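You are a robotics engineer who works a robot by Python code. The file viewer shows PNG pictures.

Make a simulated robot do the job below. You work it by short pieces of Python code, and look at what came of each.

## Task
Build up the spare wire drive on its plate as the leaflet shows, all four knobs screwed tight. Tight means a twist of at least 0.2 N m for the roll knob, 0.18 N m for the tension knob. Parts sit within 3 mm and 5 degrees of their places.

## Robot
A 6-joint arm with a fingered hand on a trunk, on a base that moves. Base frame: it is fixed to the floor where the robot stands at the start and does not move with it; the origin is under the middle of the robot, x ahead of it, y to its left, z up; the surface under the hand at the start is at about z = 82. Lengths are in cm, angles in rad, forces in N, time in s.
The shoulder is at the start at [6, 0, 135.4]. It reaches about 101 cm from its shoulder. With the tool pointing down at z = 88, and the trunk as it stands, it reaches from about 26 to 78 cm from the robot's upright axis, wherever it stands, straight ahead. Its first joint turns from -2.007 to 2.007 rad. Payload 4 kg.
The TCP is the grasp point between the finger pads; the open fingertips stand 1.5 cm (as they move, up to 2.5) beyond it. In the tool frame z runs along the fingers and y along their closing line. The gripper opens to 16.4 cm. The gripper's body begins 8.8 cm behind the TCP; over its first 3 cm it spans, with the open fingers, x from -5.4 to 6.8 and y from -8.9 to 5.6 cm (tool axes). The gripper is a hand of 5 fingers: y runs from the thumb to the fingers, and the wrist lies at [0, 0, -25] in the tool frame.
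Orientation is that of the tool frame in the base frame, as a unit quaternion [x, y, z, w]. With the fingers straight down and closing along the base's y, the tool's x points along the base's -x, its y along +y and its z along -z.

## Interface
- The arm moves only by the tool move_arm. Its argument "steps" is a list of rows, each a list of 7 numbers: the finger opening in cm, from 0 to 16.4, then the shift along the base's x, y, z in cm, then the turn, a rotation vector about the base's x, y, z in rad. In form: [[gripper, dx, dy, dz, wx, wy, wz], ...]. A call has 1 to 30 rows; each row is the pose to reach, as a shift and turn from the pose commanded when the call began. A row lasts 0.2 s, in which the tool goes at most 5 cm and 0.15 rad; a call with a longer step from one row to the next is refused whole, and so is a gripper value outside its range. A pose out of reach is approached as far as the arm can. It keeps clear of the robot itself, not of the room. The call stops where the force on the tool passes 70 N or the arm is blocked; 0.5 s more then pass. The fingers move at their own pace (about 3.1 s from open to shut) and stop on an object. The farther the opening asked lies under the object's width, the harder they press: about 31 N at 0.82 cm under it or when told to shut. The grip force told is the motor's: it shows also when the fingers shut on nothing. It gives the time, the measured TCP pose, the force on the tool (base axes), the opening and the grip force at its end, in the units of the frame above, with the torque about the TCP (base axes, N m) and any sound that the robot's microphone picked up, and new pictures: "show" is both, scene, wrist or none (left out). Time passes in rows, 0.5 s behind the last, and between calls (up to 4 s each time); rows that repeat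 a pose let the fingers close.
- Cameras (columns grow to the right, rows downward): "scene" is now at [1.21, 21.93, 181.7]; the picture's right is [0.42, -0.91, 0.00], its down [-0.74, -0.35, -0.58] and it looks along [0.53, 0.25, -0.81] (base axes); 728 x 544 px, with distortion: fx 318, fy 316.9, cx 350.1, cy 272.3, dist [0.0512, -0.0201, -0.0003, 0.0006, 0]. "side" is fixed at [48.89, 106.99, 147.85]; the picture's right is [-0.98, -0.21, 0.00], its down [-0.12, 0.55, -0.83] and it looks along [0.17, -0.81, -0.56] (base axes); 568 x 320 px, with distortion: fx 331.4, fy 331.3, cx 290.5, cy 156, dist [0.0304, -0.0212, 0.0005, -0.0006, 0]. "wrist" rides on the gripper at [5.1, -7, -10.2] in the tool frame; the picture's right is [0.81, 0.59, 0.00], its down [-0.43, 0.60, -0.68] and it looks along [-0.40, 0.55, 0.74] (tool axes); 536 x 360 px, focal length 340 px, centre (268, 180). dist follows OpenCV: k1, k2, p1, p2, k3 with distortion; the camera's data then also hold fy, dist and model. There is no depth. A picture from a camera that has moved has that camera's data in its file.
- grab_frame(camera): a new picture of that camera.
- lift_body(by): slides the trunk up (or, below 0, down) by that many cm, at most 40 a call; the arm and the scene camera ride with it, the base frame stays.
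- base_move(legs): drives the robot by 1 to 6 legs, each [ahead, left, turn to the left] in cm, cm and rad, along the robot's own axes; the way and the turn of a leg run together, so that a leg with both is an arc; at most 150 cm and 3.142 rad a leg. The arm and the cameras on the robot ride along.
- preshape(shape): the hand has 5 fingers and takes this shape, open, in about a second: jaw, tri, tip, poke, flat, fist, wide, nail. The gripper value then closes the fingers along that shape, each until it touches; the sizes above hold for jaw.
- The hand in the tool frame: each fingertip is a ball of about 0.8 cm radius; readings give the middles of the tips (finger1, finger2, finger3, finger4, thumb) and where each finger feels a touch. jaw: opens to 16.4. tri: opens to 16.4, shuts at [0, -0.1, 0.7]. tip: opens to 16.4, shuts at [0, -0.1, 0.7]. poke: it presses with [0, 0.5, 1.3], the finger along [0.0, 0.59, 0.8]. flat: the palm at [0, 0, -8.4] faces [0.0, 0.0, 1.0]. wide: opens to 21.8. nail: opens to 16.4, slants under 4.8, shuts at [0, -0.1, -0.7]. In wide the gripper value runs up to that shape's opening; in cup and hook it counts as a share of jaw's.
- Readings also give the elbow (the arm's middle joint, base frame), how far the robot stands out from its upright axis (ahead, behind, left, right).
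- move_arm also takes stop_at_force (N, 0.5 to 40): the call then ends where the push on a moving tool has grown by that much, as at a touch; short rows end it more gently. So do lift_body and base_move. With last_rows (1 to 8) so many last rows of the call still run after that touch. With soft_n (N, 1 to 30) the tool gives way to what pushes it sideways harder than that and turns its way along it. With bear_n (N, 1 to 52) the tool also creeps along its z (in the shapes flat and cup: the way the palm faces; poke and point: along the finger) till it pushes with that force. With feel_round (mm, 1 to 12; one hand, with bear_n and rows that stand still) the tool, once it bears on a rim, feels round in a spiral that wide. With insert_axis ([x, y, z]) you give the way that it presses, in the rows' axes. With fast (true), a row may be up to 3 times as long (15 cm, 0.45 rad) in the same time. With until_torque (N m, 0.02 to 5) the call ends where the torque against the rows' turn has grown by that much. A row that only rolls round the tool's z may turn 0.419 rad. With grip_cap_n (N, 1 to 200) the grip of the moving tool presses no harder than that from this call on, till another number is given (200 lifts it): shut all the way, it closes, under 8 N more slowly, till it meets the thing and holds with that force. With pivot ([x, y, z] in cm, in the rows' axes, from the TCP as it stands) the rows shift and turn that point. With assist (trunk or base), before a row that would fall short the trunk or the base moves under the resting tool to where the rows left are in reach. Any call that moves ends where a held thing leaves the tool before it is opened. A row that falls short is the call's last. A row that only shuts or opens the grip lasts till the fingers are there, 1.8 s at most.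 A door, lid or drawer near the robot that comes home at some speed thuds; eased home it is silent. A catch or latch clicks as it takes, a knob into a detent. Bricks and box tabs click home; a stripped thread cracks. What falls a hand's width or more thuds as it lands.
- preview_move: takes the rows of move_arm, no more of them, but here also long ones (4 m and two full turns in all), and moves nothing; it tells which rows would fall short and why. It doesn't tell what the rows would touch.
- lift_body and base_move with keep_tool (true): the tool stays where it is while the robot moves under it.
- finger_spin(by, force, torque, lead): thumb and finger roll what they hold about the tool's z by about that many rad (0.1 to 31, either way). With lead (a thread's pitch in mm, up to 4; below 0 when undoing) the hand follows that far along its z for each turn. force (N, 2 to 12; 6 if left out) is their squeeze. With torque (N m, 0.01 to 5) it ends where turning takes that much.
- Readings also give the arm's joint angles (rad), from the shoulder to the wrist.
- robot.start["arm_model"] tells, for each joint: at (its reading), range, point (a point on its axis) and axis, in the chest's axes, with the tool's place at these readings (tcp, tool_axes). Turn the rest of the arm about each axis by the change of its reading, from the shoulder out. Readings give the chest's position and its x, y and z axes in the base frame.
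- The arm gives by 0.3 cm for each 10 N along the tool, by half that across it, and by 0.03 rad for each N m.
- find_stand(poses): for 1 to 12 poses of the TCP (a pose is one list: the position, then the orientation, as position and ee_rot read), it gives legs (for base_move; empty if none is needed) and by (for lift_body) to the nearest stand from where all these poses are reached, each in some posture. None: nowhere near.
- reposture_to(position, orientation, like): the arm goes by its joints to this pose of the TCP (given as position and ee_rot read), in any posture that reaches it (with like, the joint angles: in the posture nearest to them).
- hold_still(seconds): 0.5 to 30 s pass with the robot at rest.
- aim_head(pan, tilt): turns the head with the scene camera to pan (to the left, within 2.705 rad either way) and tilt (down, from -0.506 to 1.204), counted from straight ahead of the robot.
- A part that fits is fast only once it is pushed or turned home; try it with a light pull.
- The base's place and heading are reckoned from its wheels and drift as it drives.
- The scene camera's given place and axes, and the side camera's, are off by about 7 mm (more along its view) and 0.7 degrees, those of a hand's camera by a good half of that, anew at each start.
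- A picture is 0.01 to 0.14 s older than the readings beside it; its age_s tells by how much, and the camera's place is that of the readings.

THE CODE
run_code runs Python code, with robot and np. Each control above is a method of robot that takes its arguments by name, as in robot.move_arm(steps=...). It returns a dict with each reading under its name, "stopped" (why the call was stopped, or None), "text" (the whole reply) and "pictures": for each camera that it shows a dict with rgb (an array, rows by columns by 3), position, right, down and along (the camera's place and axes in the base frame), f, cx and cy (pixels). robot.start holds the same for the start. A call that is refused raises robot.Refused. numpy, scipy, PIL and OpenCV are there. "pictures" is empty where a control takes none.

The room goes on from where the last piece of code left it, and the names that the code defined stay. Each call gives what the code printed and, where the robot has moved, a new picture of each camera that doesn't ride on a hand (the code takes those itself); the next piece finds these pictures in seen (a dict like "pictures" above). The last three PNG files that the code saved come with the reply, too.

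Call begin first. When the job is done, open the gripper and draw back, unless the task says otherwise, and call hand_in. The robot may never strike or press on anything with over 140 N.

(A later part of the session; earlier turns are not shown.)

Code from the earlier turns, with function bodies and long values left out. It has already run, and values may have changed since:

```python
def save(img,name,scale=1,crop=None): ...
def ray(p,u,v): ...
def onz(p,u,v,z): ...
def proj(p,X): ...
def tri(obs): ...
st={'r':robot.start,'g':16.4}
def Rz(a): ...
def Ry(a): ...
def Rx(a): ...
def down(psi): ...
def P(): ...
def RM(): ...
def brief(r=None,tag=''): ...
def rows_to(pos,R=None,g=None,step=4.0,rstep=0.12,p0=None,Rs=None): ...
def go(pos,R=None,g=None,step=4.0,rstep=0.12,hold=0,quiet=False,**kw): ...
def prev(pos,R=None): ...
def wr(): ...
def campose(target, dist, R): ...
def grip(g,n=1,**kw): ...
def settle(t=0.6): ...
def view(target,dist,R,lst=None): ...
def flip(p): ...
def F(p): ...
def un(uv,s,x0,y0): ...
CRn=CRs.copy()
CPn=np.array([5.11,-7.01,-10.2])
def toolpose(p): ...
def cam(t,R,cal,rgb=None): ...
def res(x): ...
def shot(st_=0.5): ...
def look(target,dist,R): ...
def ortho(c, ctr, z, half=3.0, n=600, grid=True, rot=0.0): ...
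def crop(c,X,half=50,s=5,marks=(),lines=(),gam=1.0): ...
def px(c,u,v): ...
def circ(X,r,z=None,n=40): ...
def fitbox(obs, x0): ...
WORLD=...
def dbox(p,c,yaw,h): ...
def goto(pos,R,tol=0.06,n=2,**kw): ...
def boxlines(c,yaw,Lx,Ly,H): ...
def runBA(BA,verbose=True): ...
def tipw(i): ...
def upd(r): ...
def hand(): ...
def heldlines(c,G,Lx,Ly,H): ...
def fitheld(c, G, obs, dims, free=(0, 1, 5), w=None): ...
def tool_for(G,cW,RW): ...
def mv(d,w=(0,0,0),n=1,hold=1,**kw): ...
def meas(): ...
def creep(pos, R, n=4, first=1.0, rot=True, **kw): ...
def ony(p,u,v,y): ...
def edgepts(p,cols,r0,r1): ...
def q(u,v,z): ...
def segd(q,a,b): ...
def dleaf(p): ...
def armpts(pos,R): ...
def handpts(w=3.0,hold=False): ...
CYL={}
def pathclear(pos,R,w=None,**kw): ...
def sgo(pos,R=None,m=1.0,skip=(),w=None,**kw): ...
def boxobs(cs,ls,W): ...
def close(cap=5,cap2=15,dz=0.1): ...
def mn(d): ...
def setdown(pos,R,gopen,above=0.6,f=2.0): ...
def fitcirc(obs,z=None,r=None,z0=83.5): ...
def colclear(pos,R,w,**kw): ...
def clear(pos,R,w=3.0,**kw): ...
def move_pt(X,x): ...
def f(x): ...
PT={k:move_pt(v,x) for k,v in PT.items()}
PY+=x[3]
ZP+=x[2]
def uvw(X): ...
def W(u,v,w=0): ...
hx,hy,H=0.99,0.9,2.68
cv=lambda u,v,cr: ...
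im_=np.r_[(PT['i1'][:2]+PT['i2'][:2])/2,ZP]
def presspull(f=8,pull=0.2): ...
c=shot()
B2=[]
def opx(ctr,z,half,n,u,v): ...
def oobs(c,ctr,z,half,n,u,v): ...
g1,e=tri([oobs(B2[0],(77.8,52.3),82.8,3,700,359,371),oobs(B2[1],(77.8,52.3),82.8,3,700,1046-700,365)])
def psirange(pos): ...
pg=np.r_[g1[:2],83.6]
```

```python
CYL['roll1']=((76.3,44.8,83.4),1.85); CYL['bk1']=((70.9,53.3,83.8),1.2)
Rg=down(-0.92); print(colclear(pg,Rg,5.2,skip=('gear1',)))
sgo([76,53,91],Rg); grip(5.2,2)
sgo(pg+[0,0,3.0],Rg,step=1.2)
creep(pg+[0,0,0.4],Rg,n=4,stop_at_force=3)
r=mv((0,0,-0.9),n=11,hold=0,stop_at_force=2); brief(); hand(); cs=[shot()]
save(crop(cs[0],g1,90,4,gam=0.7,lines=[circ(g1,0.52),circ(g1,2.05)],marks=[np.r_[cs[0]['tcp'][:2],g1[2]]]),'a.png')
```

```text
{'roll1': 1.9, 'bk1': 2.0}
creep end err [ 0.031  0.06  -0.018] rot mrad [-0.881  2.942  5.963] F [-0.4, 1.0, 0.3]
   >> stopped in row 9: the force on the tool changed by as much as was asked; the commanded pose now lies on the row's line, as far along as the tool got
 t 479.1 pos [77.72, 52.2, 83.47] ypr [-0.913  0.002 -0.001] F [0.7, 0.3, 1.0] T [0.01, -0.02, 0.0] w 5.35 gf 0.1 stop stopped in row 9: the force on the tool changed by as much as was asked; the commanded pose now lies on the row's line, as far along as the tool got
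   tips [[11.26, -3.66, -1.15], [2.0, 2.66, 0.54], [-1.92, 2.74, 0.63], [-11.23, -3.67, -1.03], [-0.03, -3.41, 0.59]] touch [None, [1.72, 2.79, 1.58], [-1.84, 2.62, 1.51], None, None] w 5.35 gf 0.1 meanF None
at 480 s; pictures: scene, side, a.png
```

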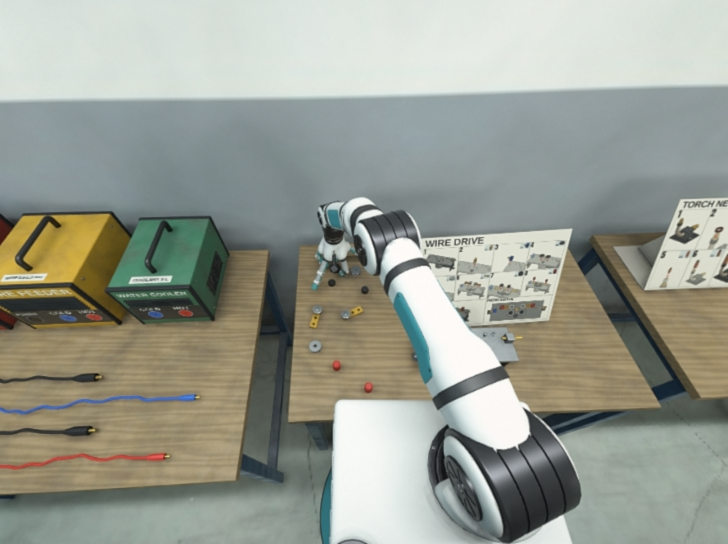

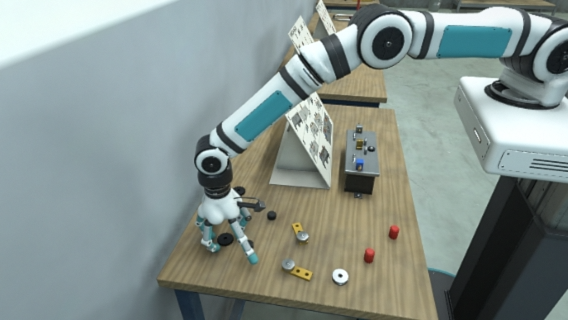

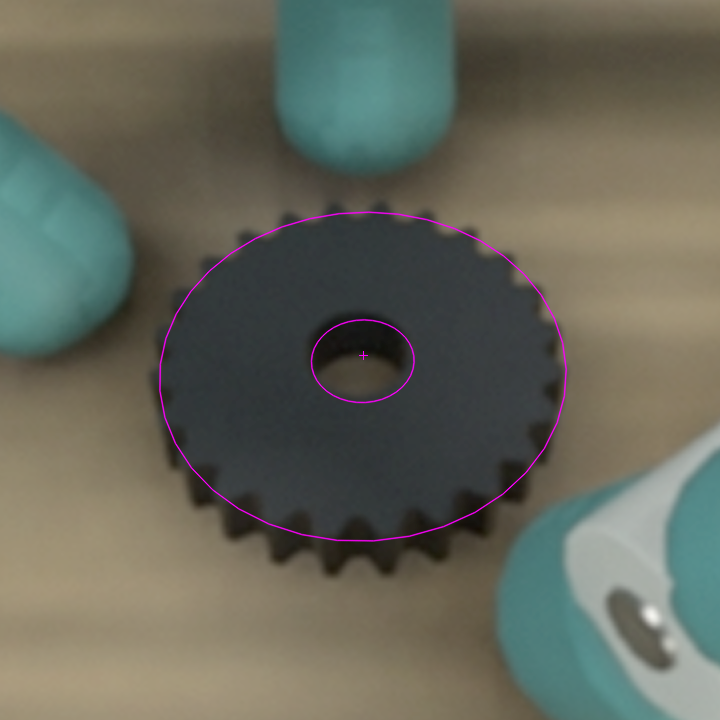

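```python
st['g']=0
r=mv((0,0,0),n=1,hold=9,grip_cap_n=5,bear_n=2); brief(); hand(); cs=[shot()]
r=mv((0,0,0),hold=4,grip_cap_n=10); brief(); hand()
r=mv((0,0,1.0),n=5,hold=2); brief(); hand(); cs.append(shot())
def tcirc(c,z,r,xy=(0,0)): return circ([xy[0],xy[1],z],r)@c['R'].T+c['tcp']
save(np.hstack([crop(c,c['tcp']-[0,0,1],90,4,gam=0.6,lines=[tcirc(c,0.85,0.52),tcirc(c,0.85,2.05)]) for c in cs]),'a.png')
```

```text
t 482.4 pos [77.82, 52.26, 83.46] ypr [-0.913  0.001 -0.003] F [0.5, 0.8, 1.8] T [0.01, 0.01, -0.01] w 3.75 gf 5.1 stop None
   tips [[9.34, -3.03, 0.21], [1.52, 2.09, 0.64], [-1.55, 2.06, 0.6], [-10.14, -3.31, -0.12], [0.05, -2.65, 0.57]] touch [None, [1.11, 1.68, 0.75], [-1.1, 1.56, 0.81], None, [0.1, -2.07, 0.81]] w 3.75 gf 5.1 meanF [0.26, 0.45, 1.75]
 t 484.0 pos [77.82, 52.24, 83.51] ypr [-0.913  0.    -0.004] F [-0.1, -0.4, 1.9] T [0.01, 0.03, 0.01] w 3.62 gf 10.1 stop None
   tips [[8.93, -2.85, 0.54], [1.48, 1.96, 0.74], [-1.51, 2.05, 0.62], [-9.87, -3.16, 0.14], [-0.04, -2.53, 0.64]] touch [None, [1.19, 1.65, 0.76], [-1.09, 1.67, 0.85], None, [0.1, -2.13, 0.9]] w 3.62 gf 10.1 meanF [-0.55, -0.31, 1.72]
 t 485.9 pos [77.66, 52.13, 84.51] ypr [-0.913  0.001 -0.003] F [0.1, -1.2, -0.9] T [-0.01, 0.02, -0.01] w 3.39 gf 10.6 stop None
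   tips [[8.93, -2.85, 0.54], [1.23, 1.7, 0.53], [-1.27, 1.62, 0.53], [-8.99, -2.94, 0.5], [0.11, -2.07, 0.4]] touch [None, [0.76, 1.7, 1.32], [-1.3, 1.56, 1.25], None, [0.23, -2.19, 1.25]] w 3.39 gf 10.6 meanF [0.09, -0.08, -0.87]
at 486 s; pictures: scene, side, a.png
```

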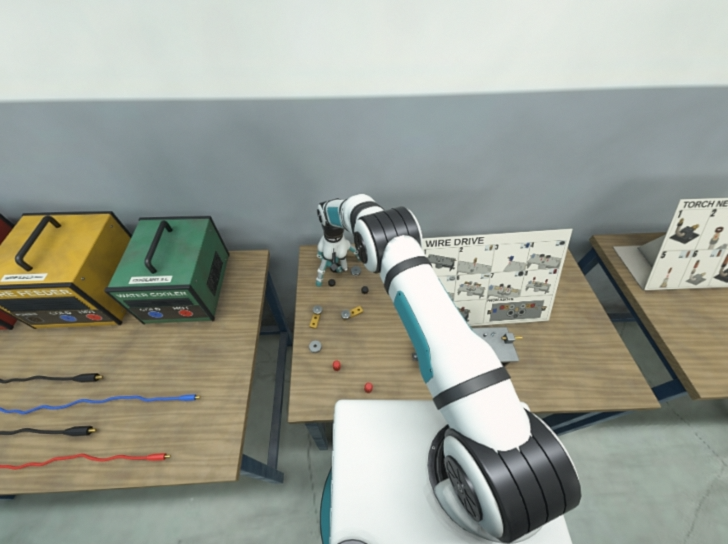

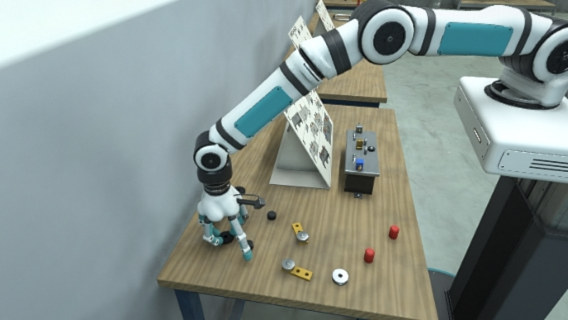

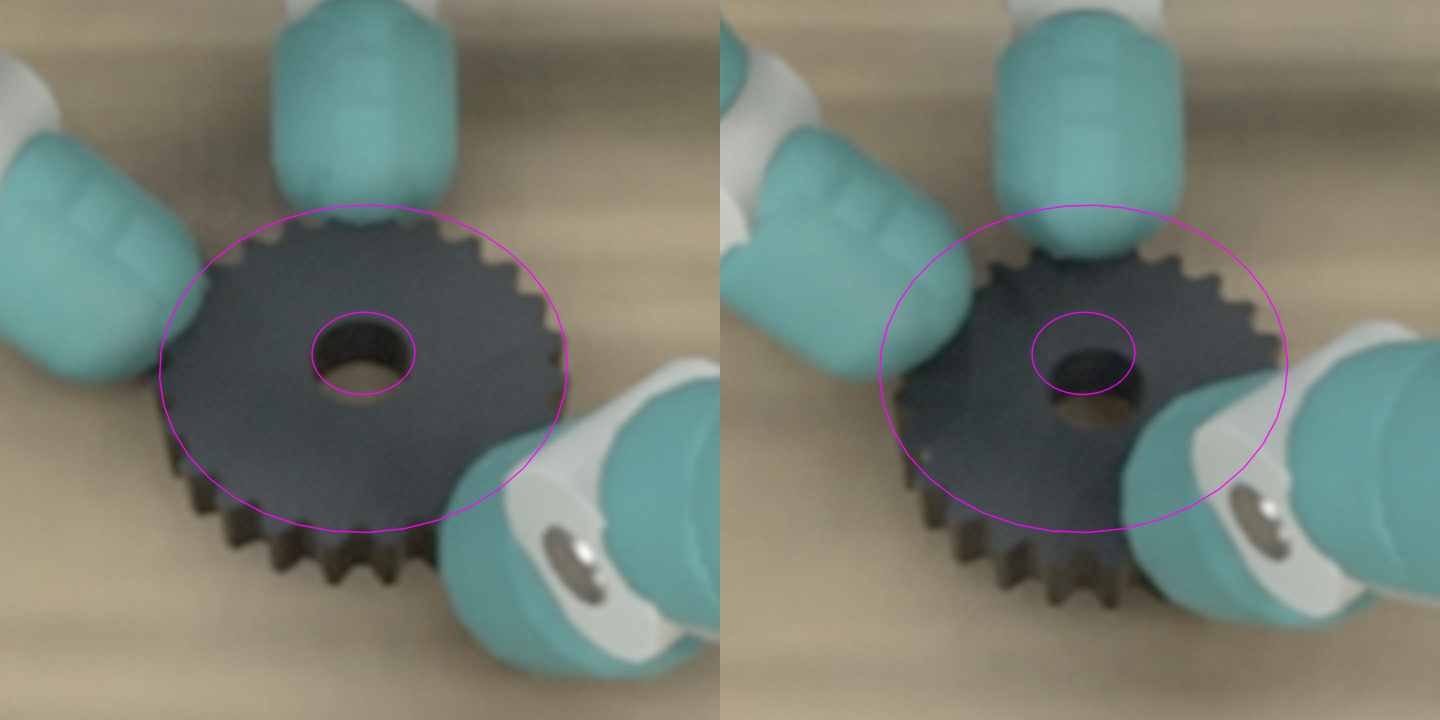

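```python
r=mv((0,0,-1.0),n=12,hold=0,stop_at_force=2); brief(); hand()
r=grip(5.2,2); brief(); hand()
mv((0,0,2.5),n=4,hold=0)
r=upd(robot.preshape(shape='nail')); hand()
r=grip(4.8,2); hand(); c=shot(); hand()
save(crop(c,g1,90,4,gam=0.7,lines=[circ(g1,0.52),circ(g1,2.05)],marks=[np.r_[c['tcp'][:2],g1[2]]]),'a.png'); brief()
```

```text
>> stopped in row 9: the force on the tool changed by as much as was asked; the commanded pose now lies on the row's line, as far along as the tool got
 t 488.7 pos [77.78, 52.2, 84.0] ypr [-0.913  0.001 -0.003] F [-0.2, 0.2, -0.5] T [0.03, 0.01, -0.02] w 3.11 gf 9.7 stop stopped in row 9: the force on the tool changed by as much as was asked; the commanded pose now lies on the row's line, as far along as the tool got
   tips [[8.93, -2.85, 0.54], [0.84, 1.12, 0.28], [-0.89, 1.25, 0.23], [-8.85, -2.86, 0.46], [0.02, -1.42, 0.11]] touch None w 3.11 gf 9.7 meanF None
 t 490.0 pos [77.69, 52.33, 84.07] ypr [-0.913  0.001 -0.003] F [-0.8, 0.0, -0.1] T [0.03, 0.01, 0.01] w 5.24 gf 0.1 stop None
   tips [[11.34, -3.72, -1.06], [1.96, 2.79, 0.74], [-2.06, 2.88, 0.68], [-11.31, -3.65, -1.06], [-0.02, -3.42, 0.66]] touch None w 5.24 gf 0.1 meanF [-0.36, 0.08, 0.97]
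   tips [[11.34, -3.72, -1.06], [5.23, 7.22, 0.74], [-5.16, 7.15, 0.75], [-11.31, -3.65, -1.06], [-0.03, -8.89, 0.71]] touch None w 15.55 gf 0.0 meanF None
   tips [[11.34, -3.72, -1.06], [1.83, 2.62, -0.77], [-1.94, 2.64, -0.75], [-11.2, -3.53, -1.0], [-0.01, -3.25, -0.76]] touch None w 4.87 gf 0.0 meanF [-0.02, -0.03, -0.03]
   tips [[11.34, -3.72, -1.06], [1.83, 2.62, -0.77], [-1.94, 2.64, -0.75], [-11.2, -3.53, -1.0], [-0.01, -3.25, -0.76]] touch None w 4.87 gf 0.1 meanF [-0.16, -0.07, 0.07]
 t 495.7 pos [77.7, 52.37, 86.52] ypr [-0.913  0.001 -0.003] F [0.1, 0.2, -0.2] T [0.02, -0.01, 0.01] w 4.87 gf 0.1 stop None
at 496 s; pictures: scene, side, a.png
```

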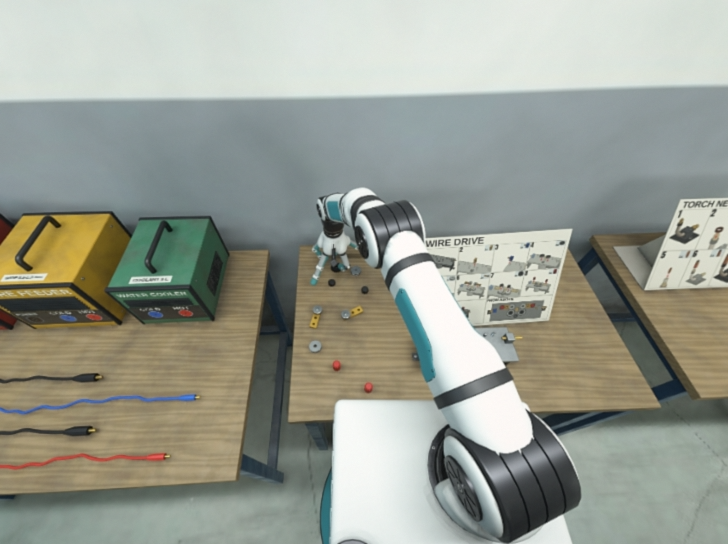

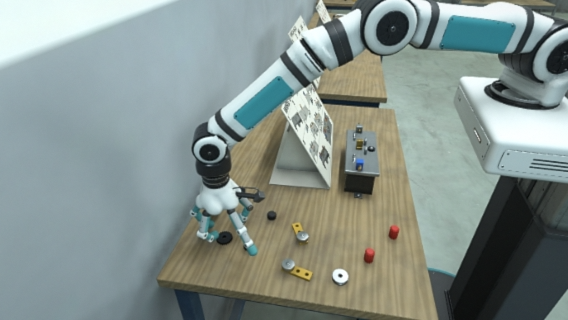

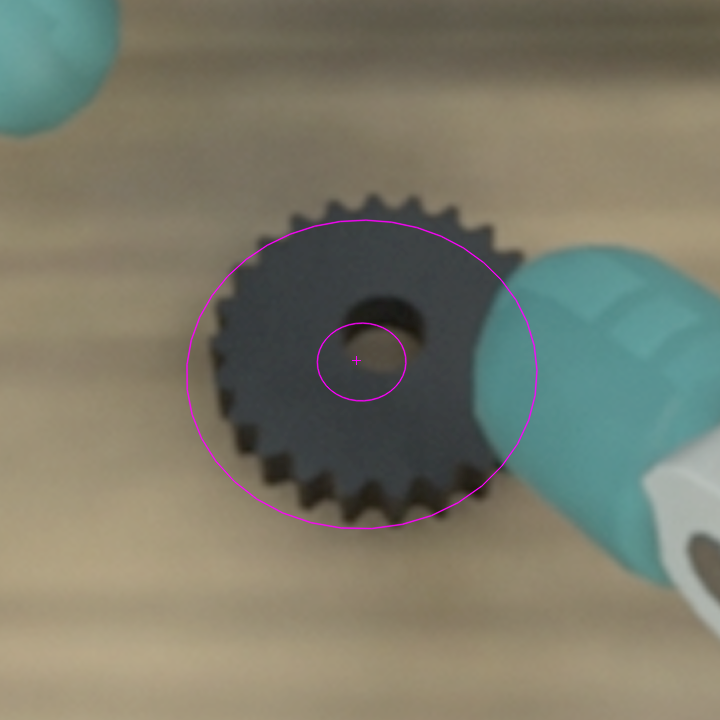

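```python
g1=onz(*px(c,385,334),82.6); print(g1); CYL['gear1']=(g1,2.05)
pg=np.r_[g1[:2],82.1]
creep(pg+[0,0,0.9],Rg,n=4,stop_at_force=3); hand(); cs=[shot()]
r=mv((0,0,-1.4),n=17,hold=0,stop_at_force=2.5); brief(); hand(); cs.append(shot())
save(np.hstack([crop(c,g1,110,3.5,gam=0.7,lines=[circ(g1,0.52),circ(g1,2.05)],marks=[np.r_[c['tcp'][:2],g1[2]]]) for c in cs]),'a.png')
save(robot.grab_frame(camera='side')['pictures']['side'],'b.png',9,(175,175,285,270))
```

```text
[78.114 51.953 82.6  ]
creep end err [-0.151 -0.144  0.029] rot mrad [-4.135 -2.061 -2.367] F [-0.1, -0.1, -0.3]
   tips [[11.34, -3.72, -1.06], [1.83, 2.62, -0.77], [-1.94, 2.64, -0.75], [-11.2, -3.53, -1.0], [-0.01, -3.25, -0.76]] touch None w 4.87 gf 0.1 meanF None
   >> stopped in row 15: the force on the tool changed by as much as was asked; the commanded pose now lies on the row's line, as far along as the tool got
 t 503.0 pos [78.15, 51.88, 82.05] ypr [-0.922 -0.004 -0.   ] F [0.0, 0.5, 1.9] T [-0.03, 0.06, 0.0] w 4.86 gf 0.1 stop stopped in row 15: the force on the tool changed by as much as was asked; the commanded pose now lies on the row's line, as far along as the tool got
   tips [[11.34, -3.72, -1.06], [1.83, 2.62, -0.77], [-1.94, 2.64, -0.75], [-11.2, -3.53, -1.0], [-0.01, -3.25, -0.76]] touch [None, None, None, None, [0.15, -2.7, 0.08]] w 4.86 gf 0.1 meanF None
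at 504 s; pictures: scene, side, a.png, b.png
```

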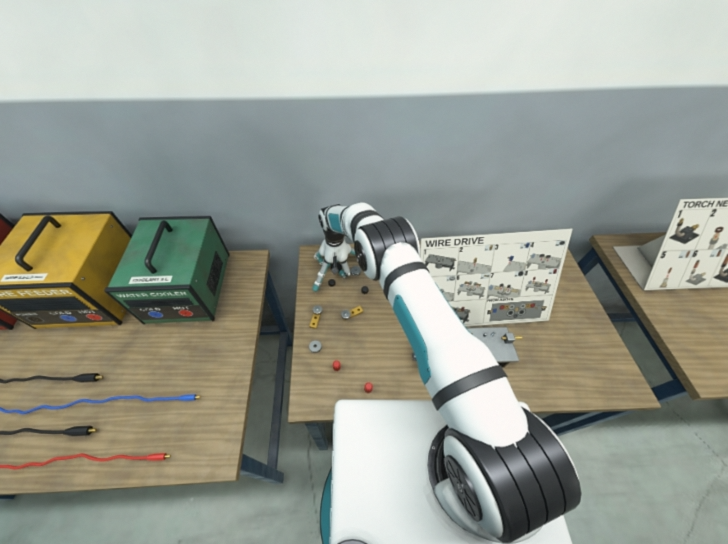

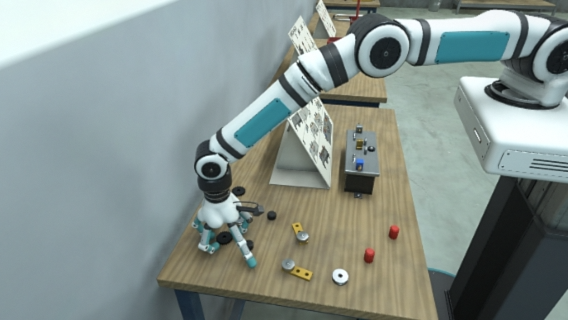

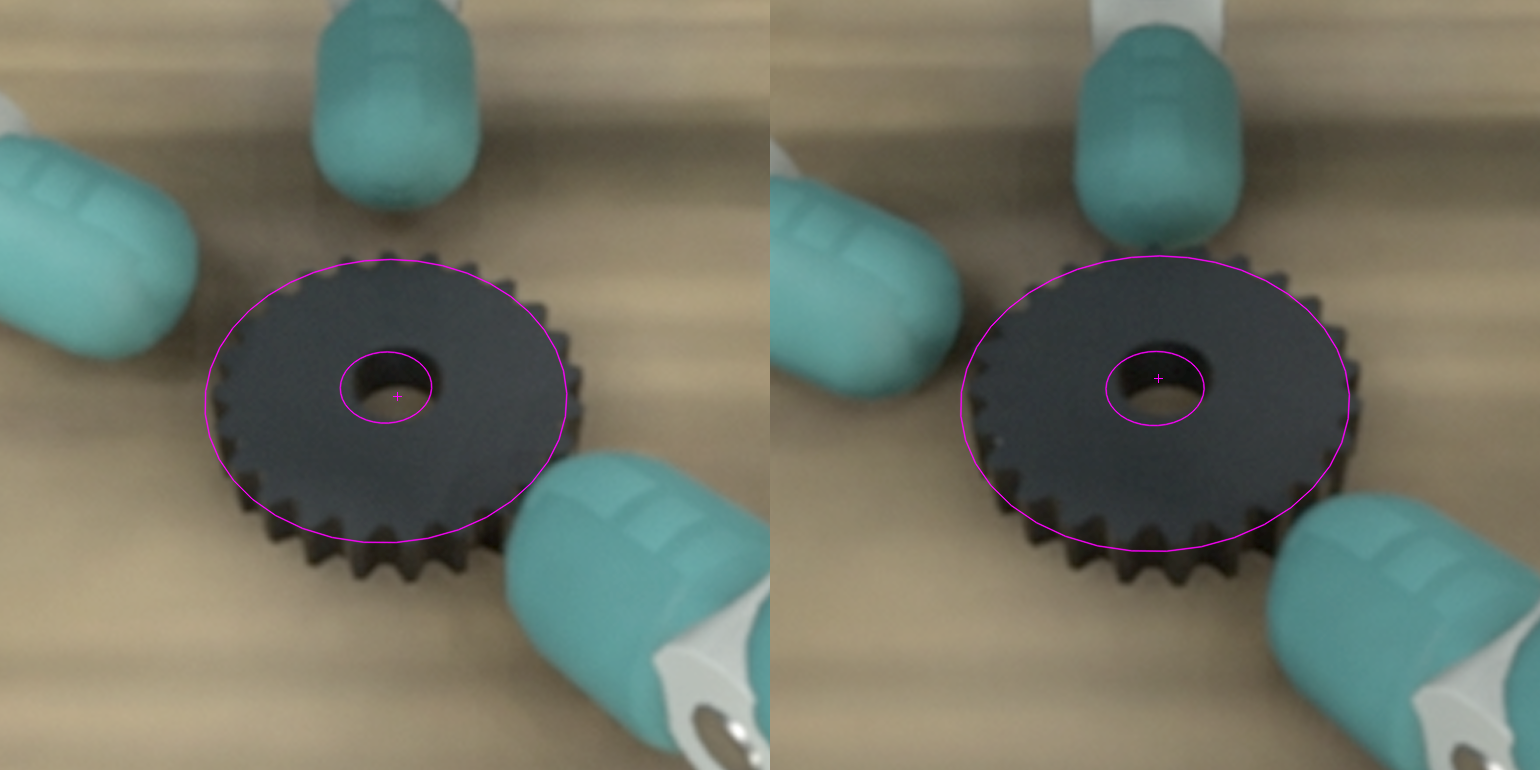

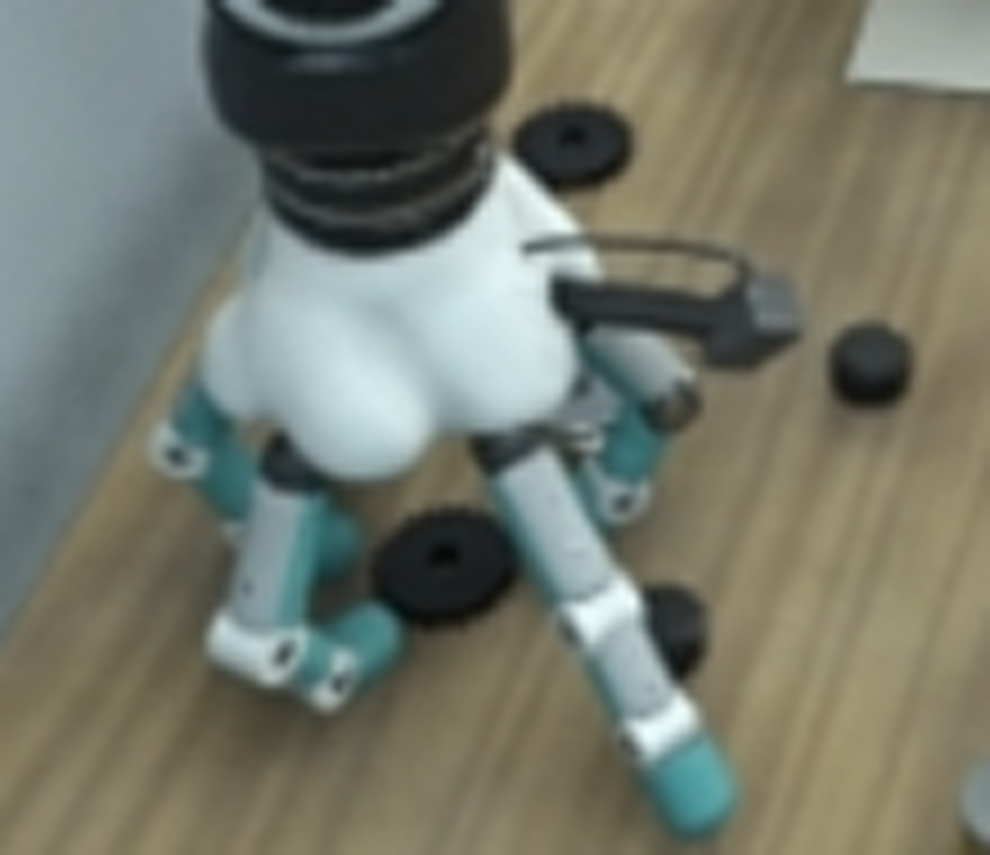

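```python
mv((0.08,-0.05,0))
r=mv((0,0,0),n=1,hold=3,bear_n=3); brief(); hand()
st['g']=0
r=mv((0,0,0),n=1,hold=8,grip_cap_n=5,bear_n=3); brief(); hand(); cs=[shot()]
r=mv((0,0,1.6),n=4,hold=3); brief(); hand(); cs.append(shot()); hand()
save(np.hstack([crop(c,c['tcp']+[0,0,0.5],110,3.5,gam=0.6,lines=[tcirc(c,-0.55,0.52),tcirc(c,-0.55,2.05)]) for c in cs]),'a.png')
save(robot.grab_frame(camera='side')['pictures']['side'],'b.png',9,(175,175,285,270))
```

```text
t 505.1 pos [78.13, 51.91, 82.19] ypr [-0.922 -0.004 -0.   ] F [0.5, 0.4, 3.5] T [-0.09, 0.08, -0.02] w 4.86 gf 0.1 stop None
   tips [[11.34, -3.72, -1.06], [1.83, 2.62, -0.77], [-1.94, 2.64, -0.75], [-11.2, -3.53, -1.0], [-0.04, -3.22, -0.69]] touch [None, None, None, None, [0.07, -2.8, 0.11]] w 4.86 gf 0.1 meanF [0.08, 0.33, 3.14]
 t 508.3 pos [78.26, 51.96, 82.22] ypr [-0.92  -0.004 -0.003] F [-1.6, 0.0, 3.2] T [-0.01, 0.11, -0.02] w 3.7 gf 5.3 stop None
   tips [[10.44, -3.33, -0.48], [1.47, 2.15, -0.84], [-1.45, 2.14, -0.78], [-10.52, -3.33, -0.4], [0.04, -2.74, -0.71]] touch [[10.55, -3.31, 0.34], [1.1, 1.57, -0.77], [-1.29, 1.48, -0.77], [-10.51, -3.33, 0.26], [0.08, -2.05, -0.83]] w 3.7 gf 5.3 meanF [-0.73, -0.27, 3.89]
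 t 510.3 pos [78.15, 51.95, 83.77] ypr [-0.922 -0.005  0.003] F [0.5, 0.1, -0.6] T [-0.01, 0.02, 0.02] w 3.61 gf 5.2 stop None
   tips [[10.16, -3.24, -0.17], [1.47, 2.15, -0.84], [-1.4, 2.08, -0.76], [-10.28, -3.29, -0.19], [-0.05, -2.6, -0.86]] touch [None, [1.09, 1.62, -0.81], [-1.19, 1.63, -0.74], None, [0.12, -2.02, -0.76]] w 3.61 gf 5.2 meanF [-0.55, 0.2, -0.58]
   tips [[10.16, -3.24, -0.17], [1.47, 2.15, -0.84], [-1.4, 2.08, -0.76], [-10.28, -3.29, -0.19], [-0.05, -2.6, -0.86]] touch [None, [1.11, 1.53, -0.76], [-1.22, 1.59, -0.67], None, [0.18, -1.99, -0.71]] w 3.61 gf 5.0 meanF [0.15, -0.07, -1.07]
at 511 s; pictures: scene, side, a.png, b.png
```

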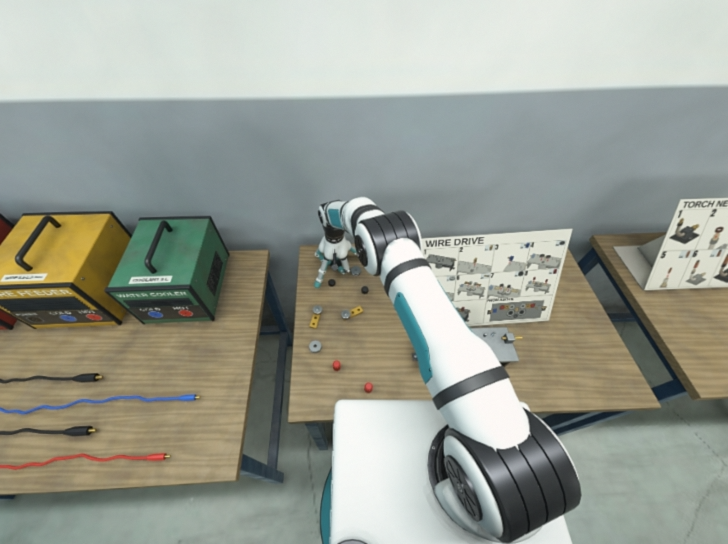

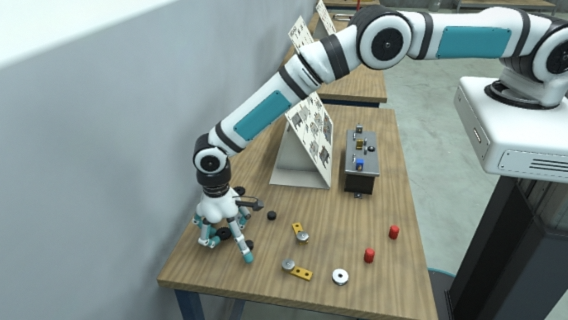

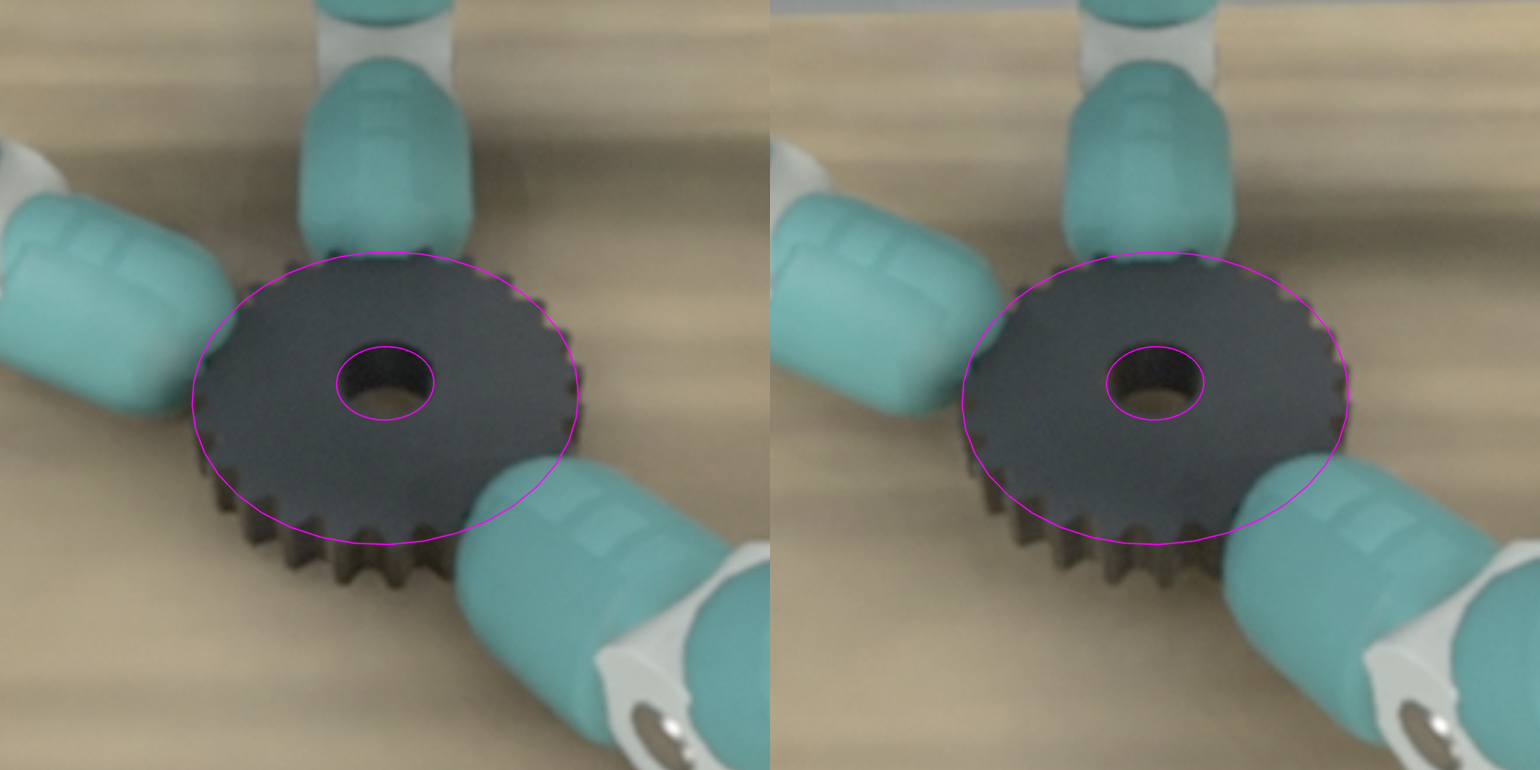

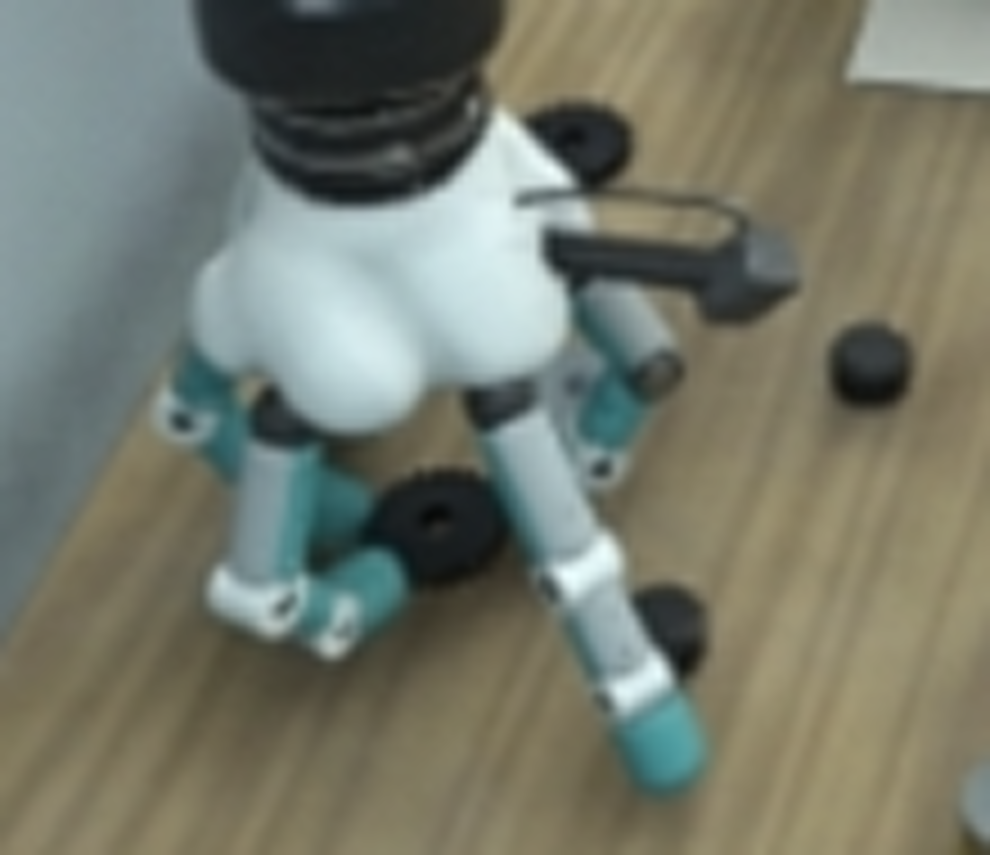

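```python
_hp_tip=handpts
SH={'s':'nail'}
def handpts(w=3.0,hold=False):
    if SH['s']=='tip': return _hp_tip(w,hold)
    r=w/2+0.8; pts=[]
    def chain(az,prof):
        for (r0,z0,a0),(r1,z1,a1) in zip(prof[:-1],prof[1:]):
            for t in np.linspace(0,1,6):
                rr=r0+(r1-r0)*t; pts.append([rr*np.cos(az),rr*np.sin(az),z0+(z1-z0)*t,a0+(a1-a0)*t])
    for az in (-90,54,126): chain(np.radians(az),[(r,-.75,.82),(r+2.0,-1.3,.92),(r*0.6+5.3,-4.0,1.15),(4.5,-10.5,1.4)])
    for az in (-18,198):
        chain(np.radians(az),[(11.8,-1.0,.82),(10.6,-3.2,.95),(8.7,-6,1.15),(4.5,-10.5,1.4)])
        if hold: chain(np.radians(az),[(10.2,0.0,.85),(9.4,-2.3,.95),(7.9,-5.3,1.15),(4.5,-10.5,1.4)])
    for z in (-13,-17): pts.append([0,0,z,5])
    for z in (-21,-25): pts.append([0,0,z,4.5])
    for k in (0.8,2.5): pts.append(list(CPn-k*CRn[:,2])+[2.0])
    return np.array(pts)
del CYL['gear1']
WORLD['plate']=(W(-0.9,0.05,-4.2),PY,np.array([4.85,12.35,4.2])); WORLD['outlet']=(W(0,-10.8,1.3),PY,np.array([1.15,1.0,1.3])); WORLD['tubeR']=(W(0,-11.6,1.4),PY,np.array([.35,3.3,.35])); WORLD['tubeL']=(W(0,12.4,1.45),PY,np.array([.45,.8,.45]))
for sh in ('shL','shR'):
  for dz in (0.1,0.5,0.9,1.3):
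    pos=np.r_[PT[sh][:2],ZP+0.1+dz]; lo,hi=psirange(pos)
    o=[(round(psi,2),min(mn(clear(pos,down(psi),w,hold=True,skip=(sh,),lim=1.5,arm=False)) for w in (3.7,4.5))) for psi in np.arange(lo,hi,0.06)]
    print(sh,dz,[(float(a),b) for a,b in o if b>=0.0])
```

```text
shL 0.1 []
shL 0.5 []
shL 0.9 []
shL 1.3 [(-4.39, 0.0), (-4.33, 0.1), (-4.27, 0.1), (-4.21, 0.1), (-4.15, 0.2), (-4.09, 0.2), (-4.03, 0.2), (-1.27, 0.1), (-1.21, 0.1), (-0.73, 0.1), (-0.67, 0.1), (-0.61, 0.1), (-0.55, 0.1), (-0.49, 0.1), (-0.43, 0.1), (-0.37, 0.2), (-0.31, 0.2), (-0.25, 0.2)]
shR 0.1 []
shR 0.5 []
shR 0.9 [(-4.53, 0.2), (-4.47, 0.1), (-4.41, 0.0), (-4.35, 0.2), (-4.29, -0.0), (-2.01, 0.1)]
shR 1.3 [(-5.01, 0.1), (-4.53, 0.2), (-4.47, 0.1), (-4.41, 0.0), (-4.35, 0.2), (-4.29, -0.0), (-2.85, 0.0), (-2.79, 0.2), (-2.73, 0.2), (-2.67, 0.2), (-2.61, 0.1), (-2.55, 0.1), (-2.49, 0.1), (-2.43, 0.1), (-2.37, 0.1), (-2.31, 0.1), (-2.01, 0.1), (-1.95, 0.1), (-1.89, 0.1), (-1.83, 0.1), (-1.77, -0.0)]
at 511 s; pictures: none, as the robot has not moved
```

```python
Rt=down(-0.38); sh='shL'
for dz in (1.2,1.4,1.6): print(dz,clear(np.r_[PT[sh][:2],ZP+0.1+dz],Rt,4.5,hold=True,skip=(sh,),lim=1.5))
def held(): 
    t=st['r'].get('touch'); ok=t is not None and t[4] is not None and (t[1] is not None or t[2] is not None); 
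    if not ok: hand(); raise RuntimeError('lost touch')
go(P()+[0,0,4.5],None,step=0.8,quiet=True); held()
sgo([52,42,89],down(-0.92),w=3.7,step=1.5,rstep=0.06); held(); hand()
sgo([48,38,96.5],Rt,w=3.7,step=1.2,rstep=0.06); held()
pt_=np.r_[PT[sh][:2],ZP+0.1]
sgo(pt_+[0,0,5.9],Rt,w=3.7,step=1.5); held(); hand()
cs=[shot()]
creep(pt_+[0,0,3.9],Rt,n=4); cs.append(shot())
save(np.hstack([crop(c,c['tcp']-[0,0,1],100,3.8,gam=0.7,lines=[tcirc(c,-0.6,0.52),tcirc(c,-0.6,2.05)],marks=list(PT.values())) for c in cs]),'a.png')
```

```text
1.2 {'pin': 0.1, 'pvL': 0.1, 'pinion': 0.4, 'shR': 0.8, 'plate': 1.2, 'stL': 1.2, 'guide': 1.3}
1.4 {'pin': 0.3, 'pvL': 0.3, 'pinion': 0.6, 'shR': 0.8, 'stL': 1.3, 'guide': 1.3, 'plate': 1.4}
1.6 {'pin': 0.5, 'pvL': 0.5, 'pinion': 0.8, 'shR': 0.9, 'guide': 1.3, 'stL': 1.4}
   tips [[10.16, -3.24, -0.17], [1.67, 2.05, -0.7], [-1.47, 2.12, -0.75], [-10.28, -3.29, -0.19], [-0.01, -2.61, -0.76]] touch [None, [1.19, 1.64, -0.72], [-1.26, 1.48, -0.76], None, [0.07, -2.1, -0.7]] w 3.64 gf 4.9 meanF None
   tips [[10.16, -3.24, -0.17], [1.51, 2.15, -0.77], [-1.5, 2.1, -0.82], [-10.28, -3.29, -0.19], [-0.01, -2.61, -0.76]] touch [None, [1.02, 1.61, -0.79], [-1.14, 1.49, -0.71], None, [0.13, -2.11, -0.66]] w 3.67 gf 5.5 meanF None
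creep end err [-0.06   0.008  0.09 ] rot mrad [-1.013 -1.496 -1.281] F [-0.3, -0.1, -0.8]
at 526 s; pictures: scene, side, a.png
```

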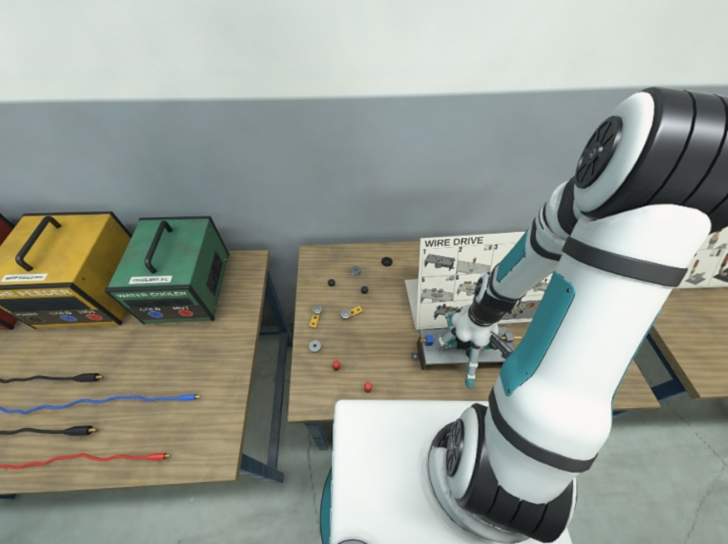

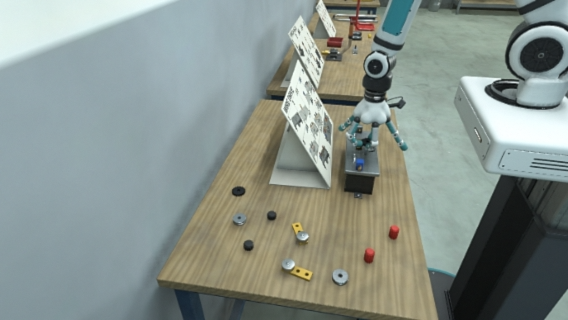

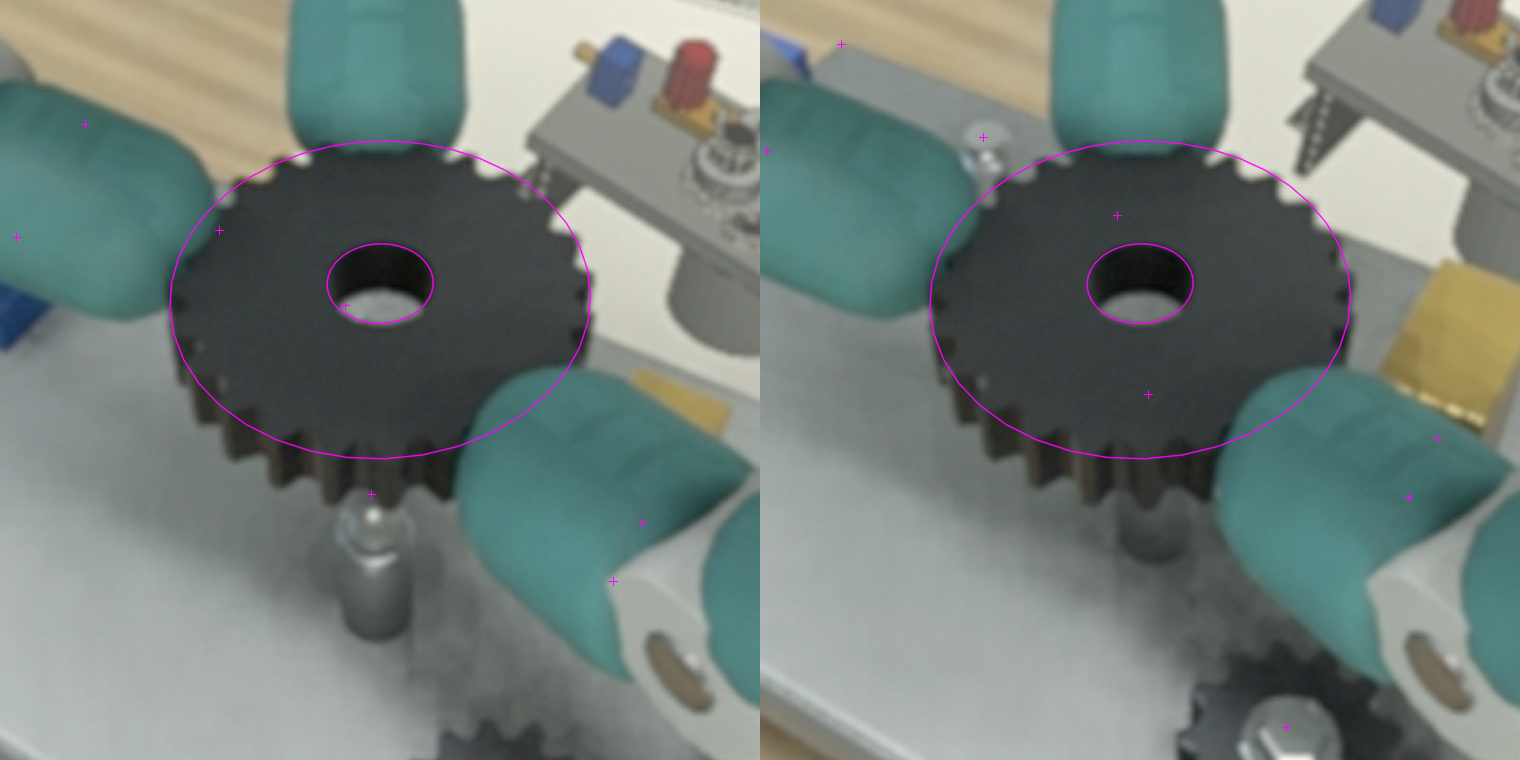

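```python
r=creep(pt_+[0,0,2.15],Rt,n=3,first=0.35,stop_at_force=2); hand(); c=shot()
save(crop(c,c['tcp']+[0,0,0.3],50,8,gam=0.6,lines=[tcirc(c,-0.6,0.52),circ(PT[sh],0.3)]),'a.png')
```

```text
creep end err [ 0.042 -0.001 -0.028] rot mrad [ 7.485 -2.051  7.521] F [-0.5, -0.1, 0.0]
   tips [[10.16, -3.24, -0.17], [1.51, 2.15, -0.77], [-1.45, 2.11, -0.67], [-10.28, -3.29, -0.19], [-0.01, -2.61, -0.76]] touch [None, [1.21, 1.66, -0.69], [-1.17, 1.43, -0.78], None, [0.11, -2.08, -0.71]] w 3.61 gf 5.2 meanF None
at 529 s; pictures: scene, side, a.png
```

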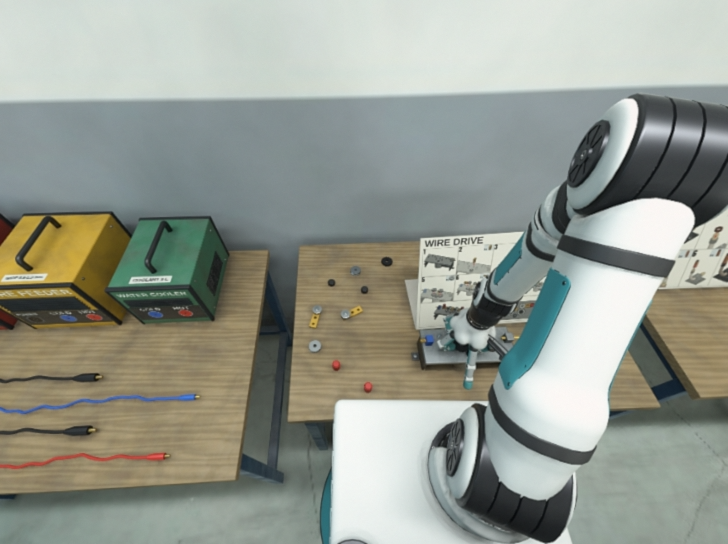

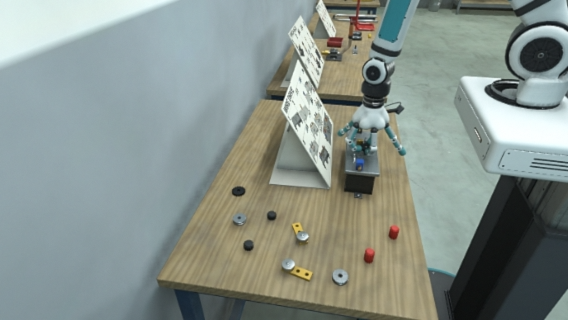

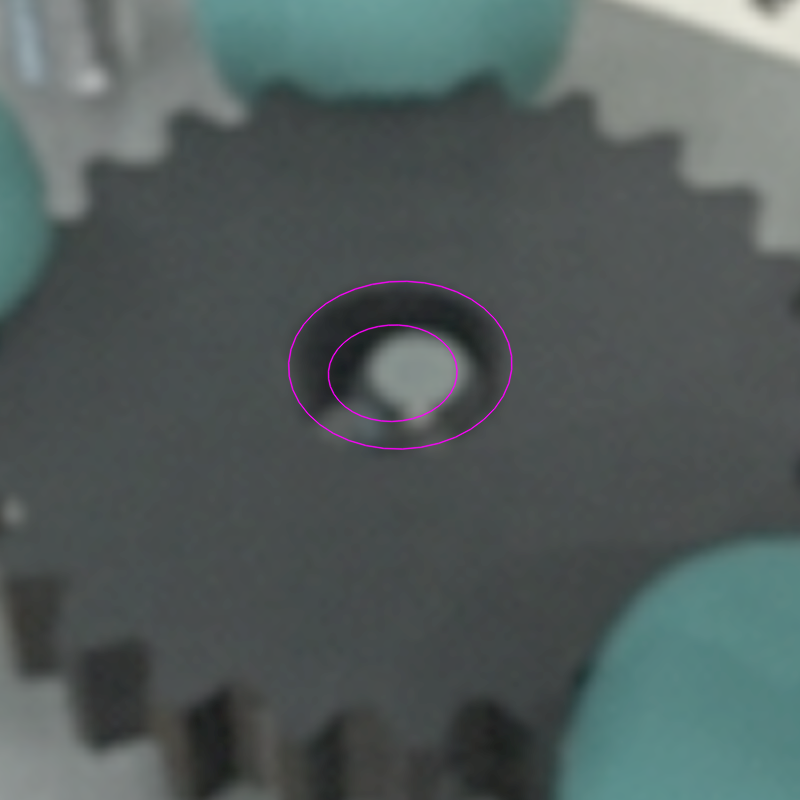

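```python
d=0.07*np.array(c['right']); d[2]=0; mv(d,hold=0)
r=mv((0,0,-0.8),n=10,hold=1,stop_at_force=2); brief(); hand(); print(P()-pt_); c=shot()
save(crop(c,c['tcp']+[0,0,0.3],100,4,gam=0.6,lines=[tcirc(c,-0.6,0.52),circ(PT[sh],0.3)]),'a.png')
```

```text
t 531.8 pos [44.21, 17.02, 91.9] ypr [-0.372  0.001  0.008] F [0.1, 0.7, -0.4] T [0.02, 0.0, -0.02] w 3.63 gf 5.2 stop None
   tips [[10.16, -3.24, -0.17], [1.51, 2.15, -0.77], [-1.45, 2.08, -0.73], [-10.28, -3.29, -0.19], [-0.01, -2.61, -0.76]] touch [None, [1.12, 1.56, -0.77], [-1.31, 1.52, -0.83], None, [0.01, -2.0, -0.69]] w 3.63 gf 5.2 meanF None
[ 0.032 -0.049  1.307]
at 532 s; pictures: scene, side, a.png
```

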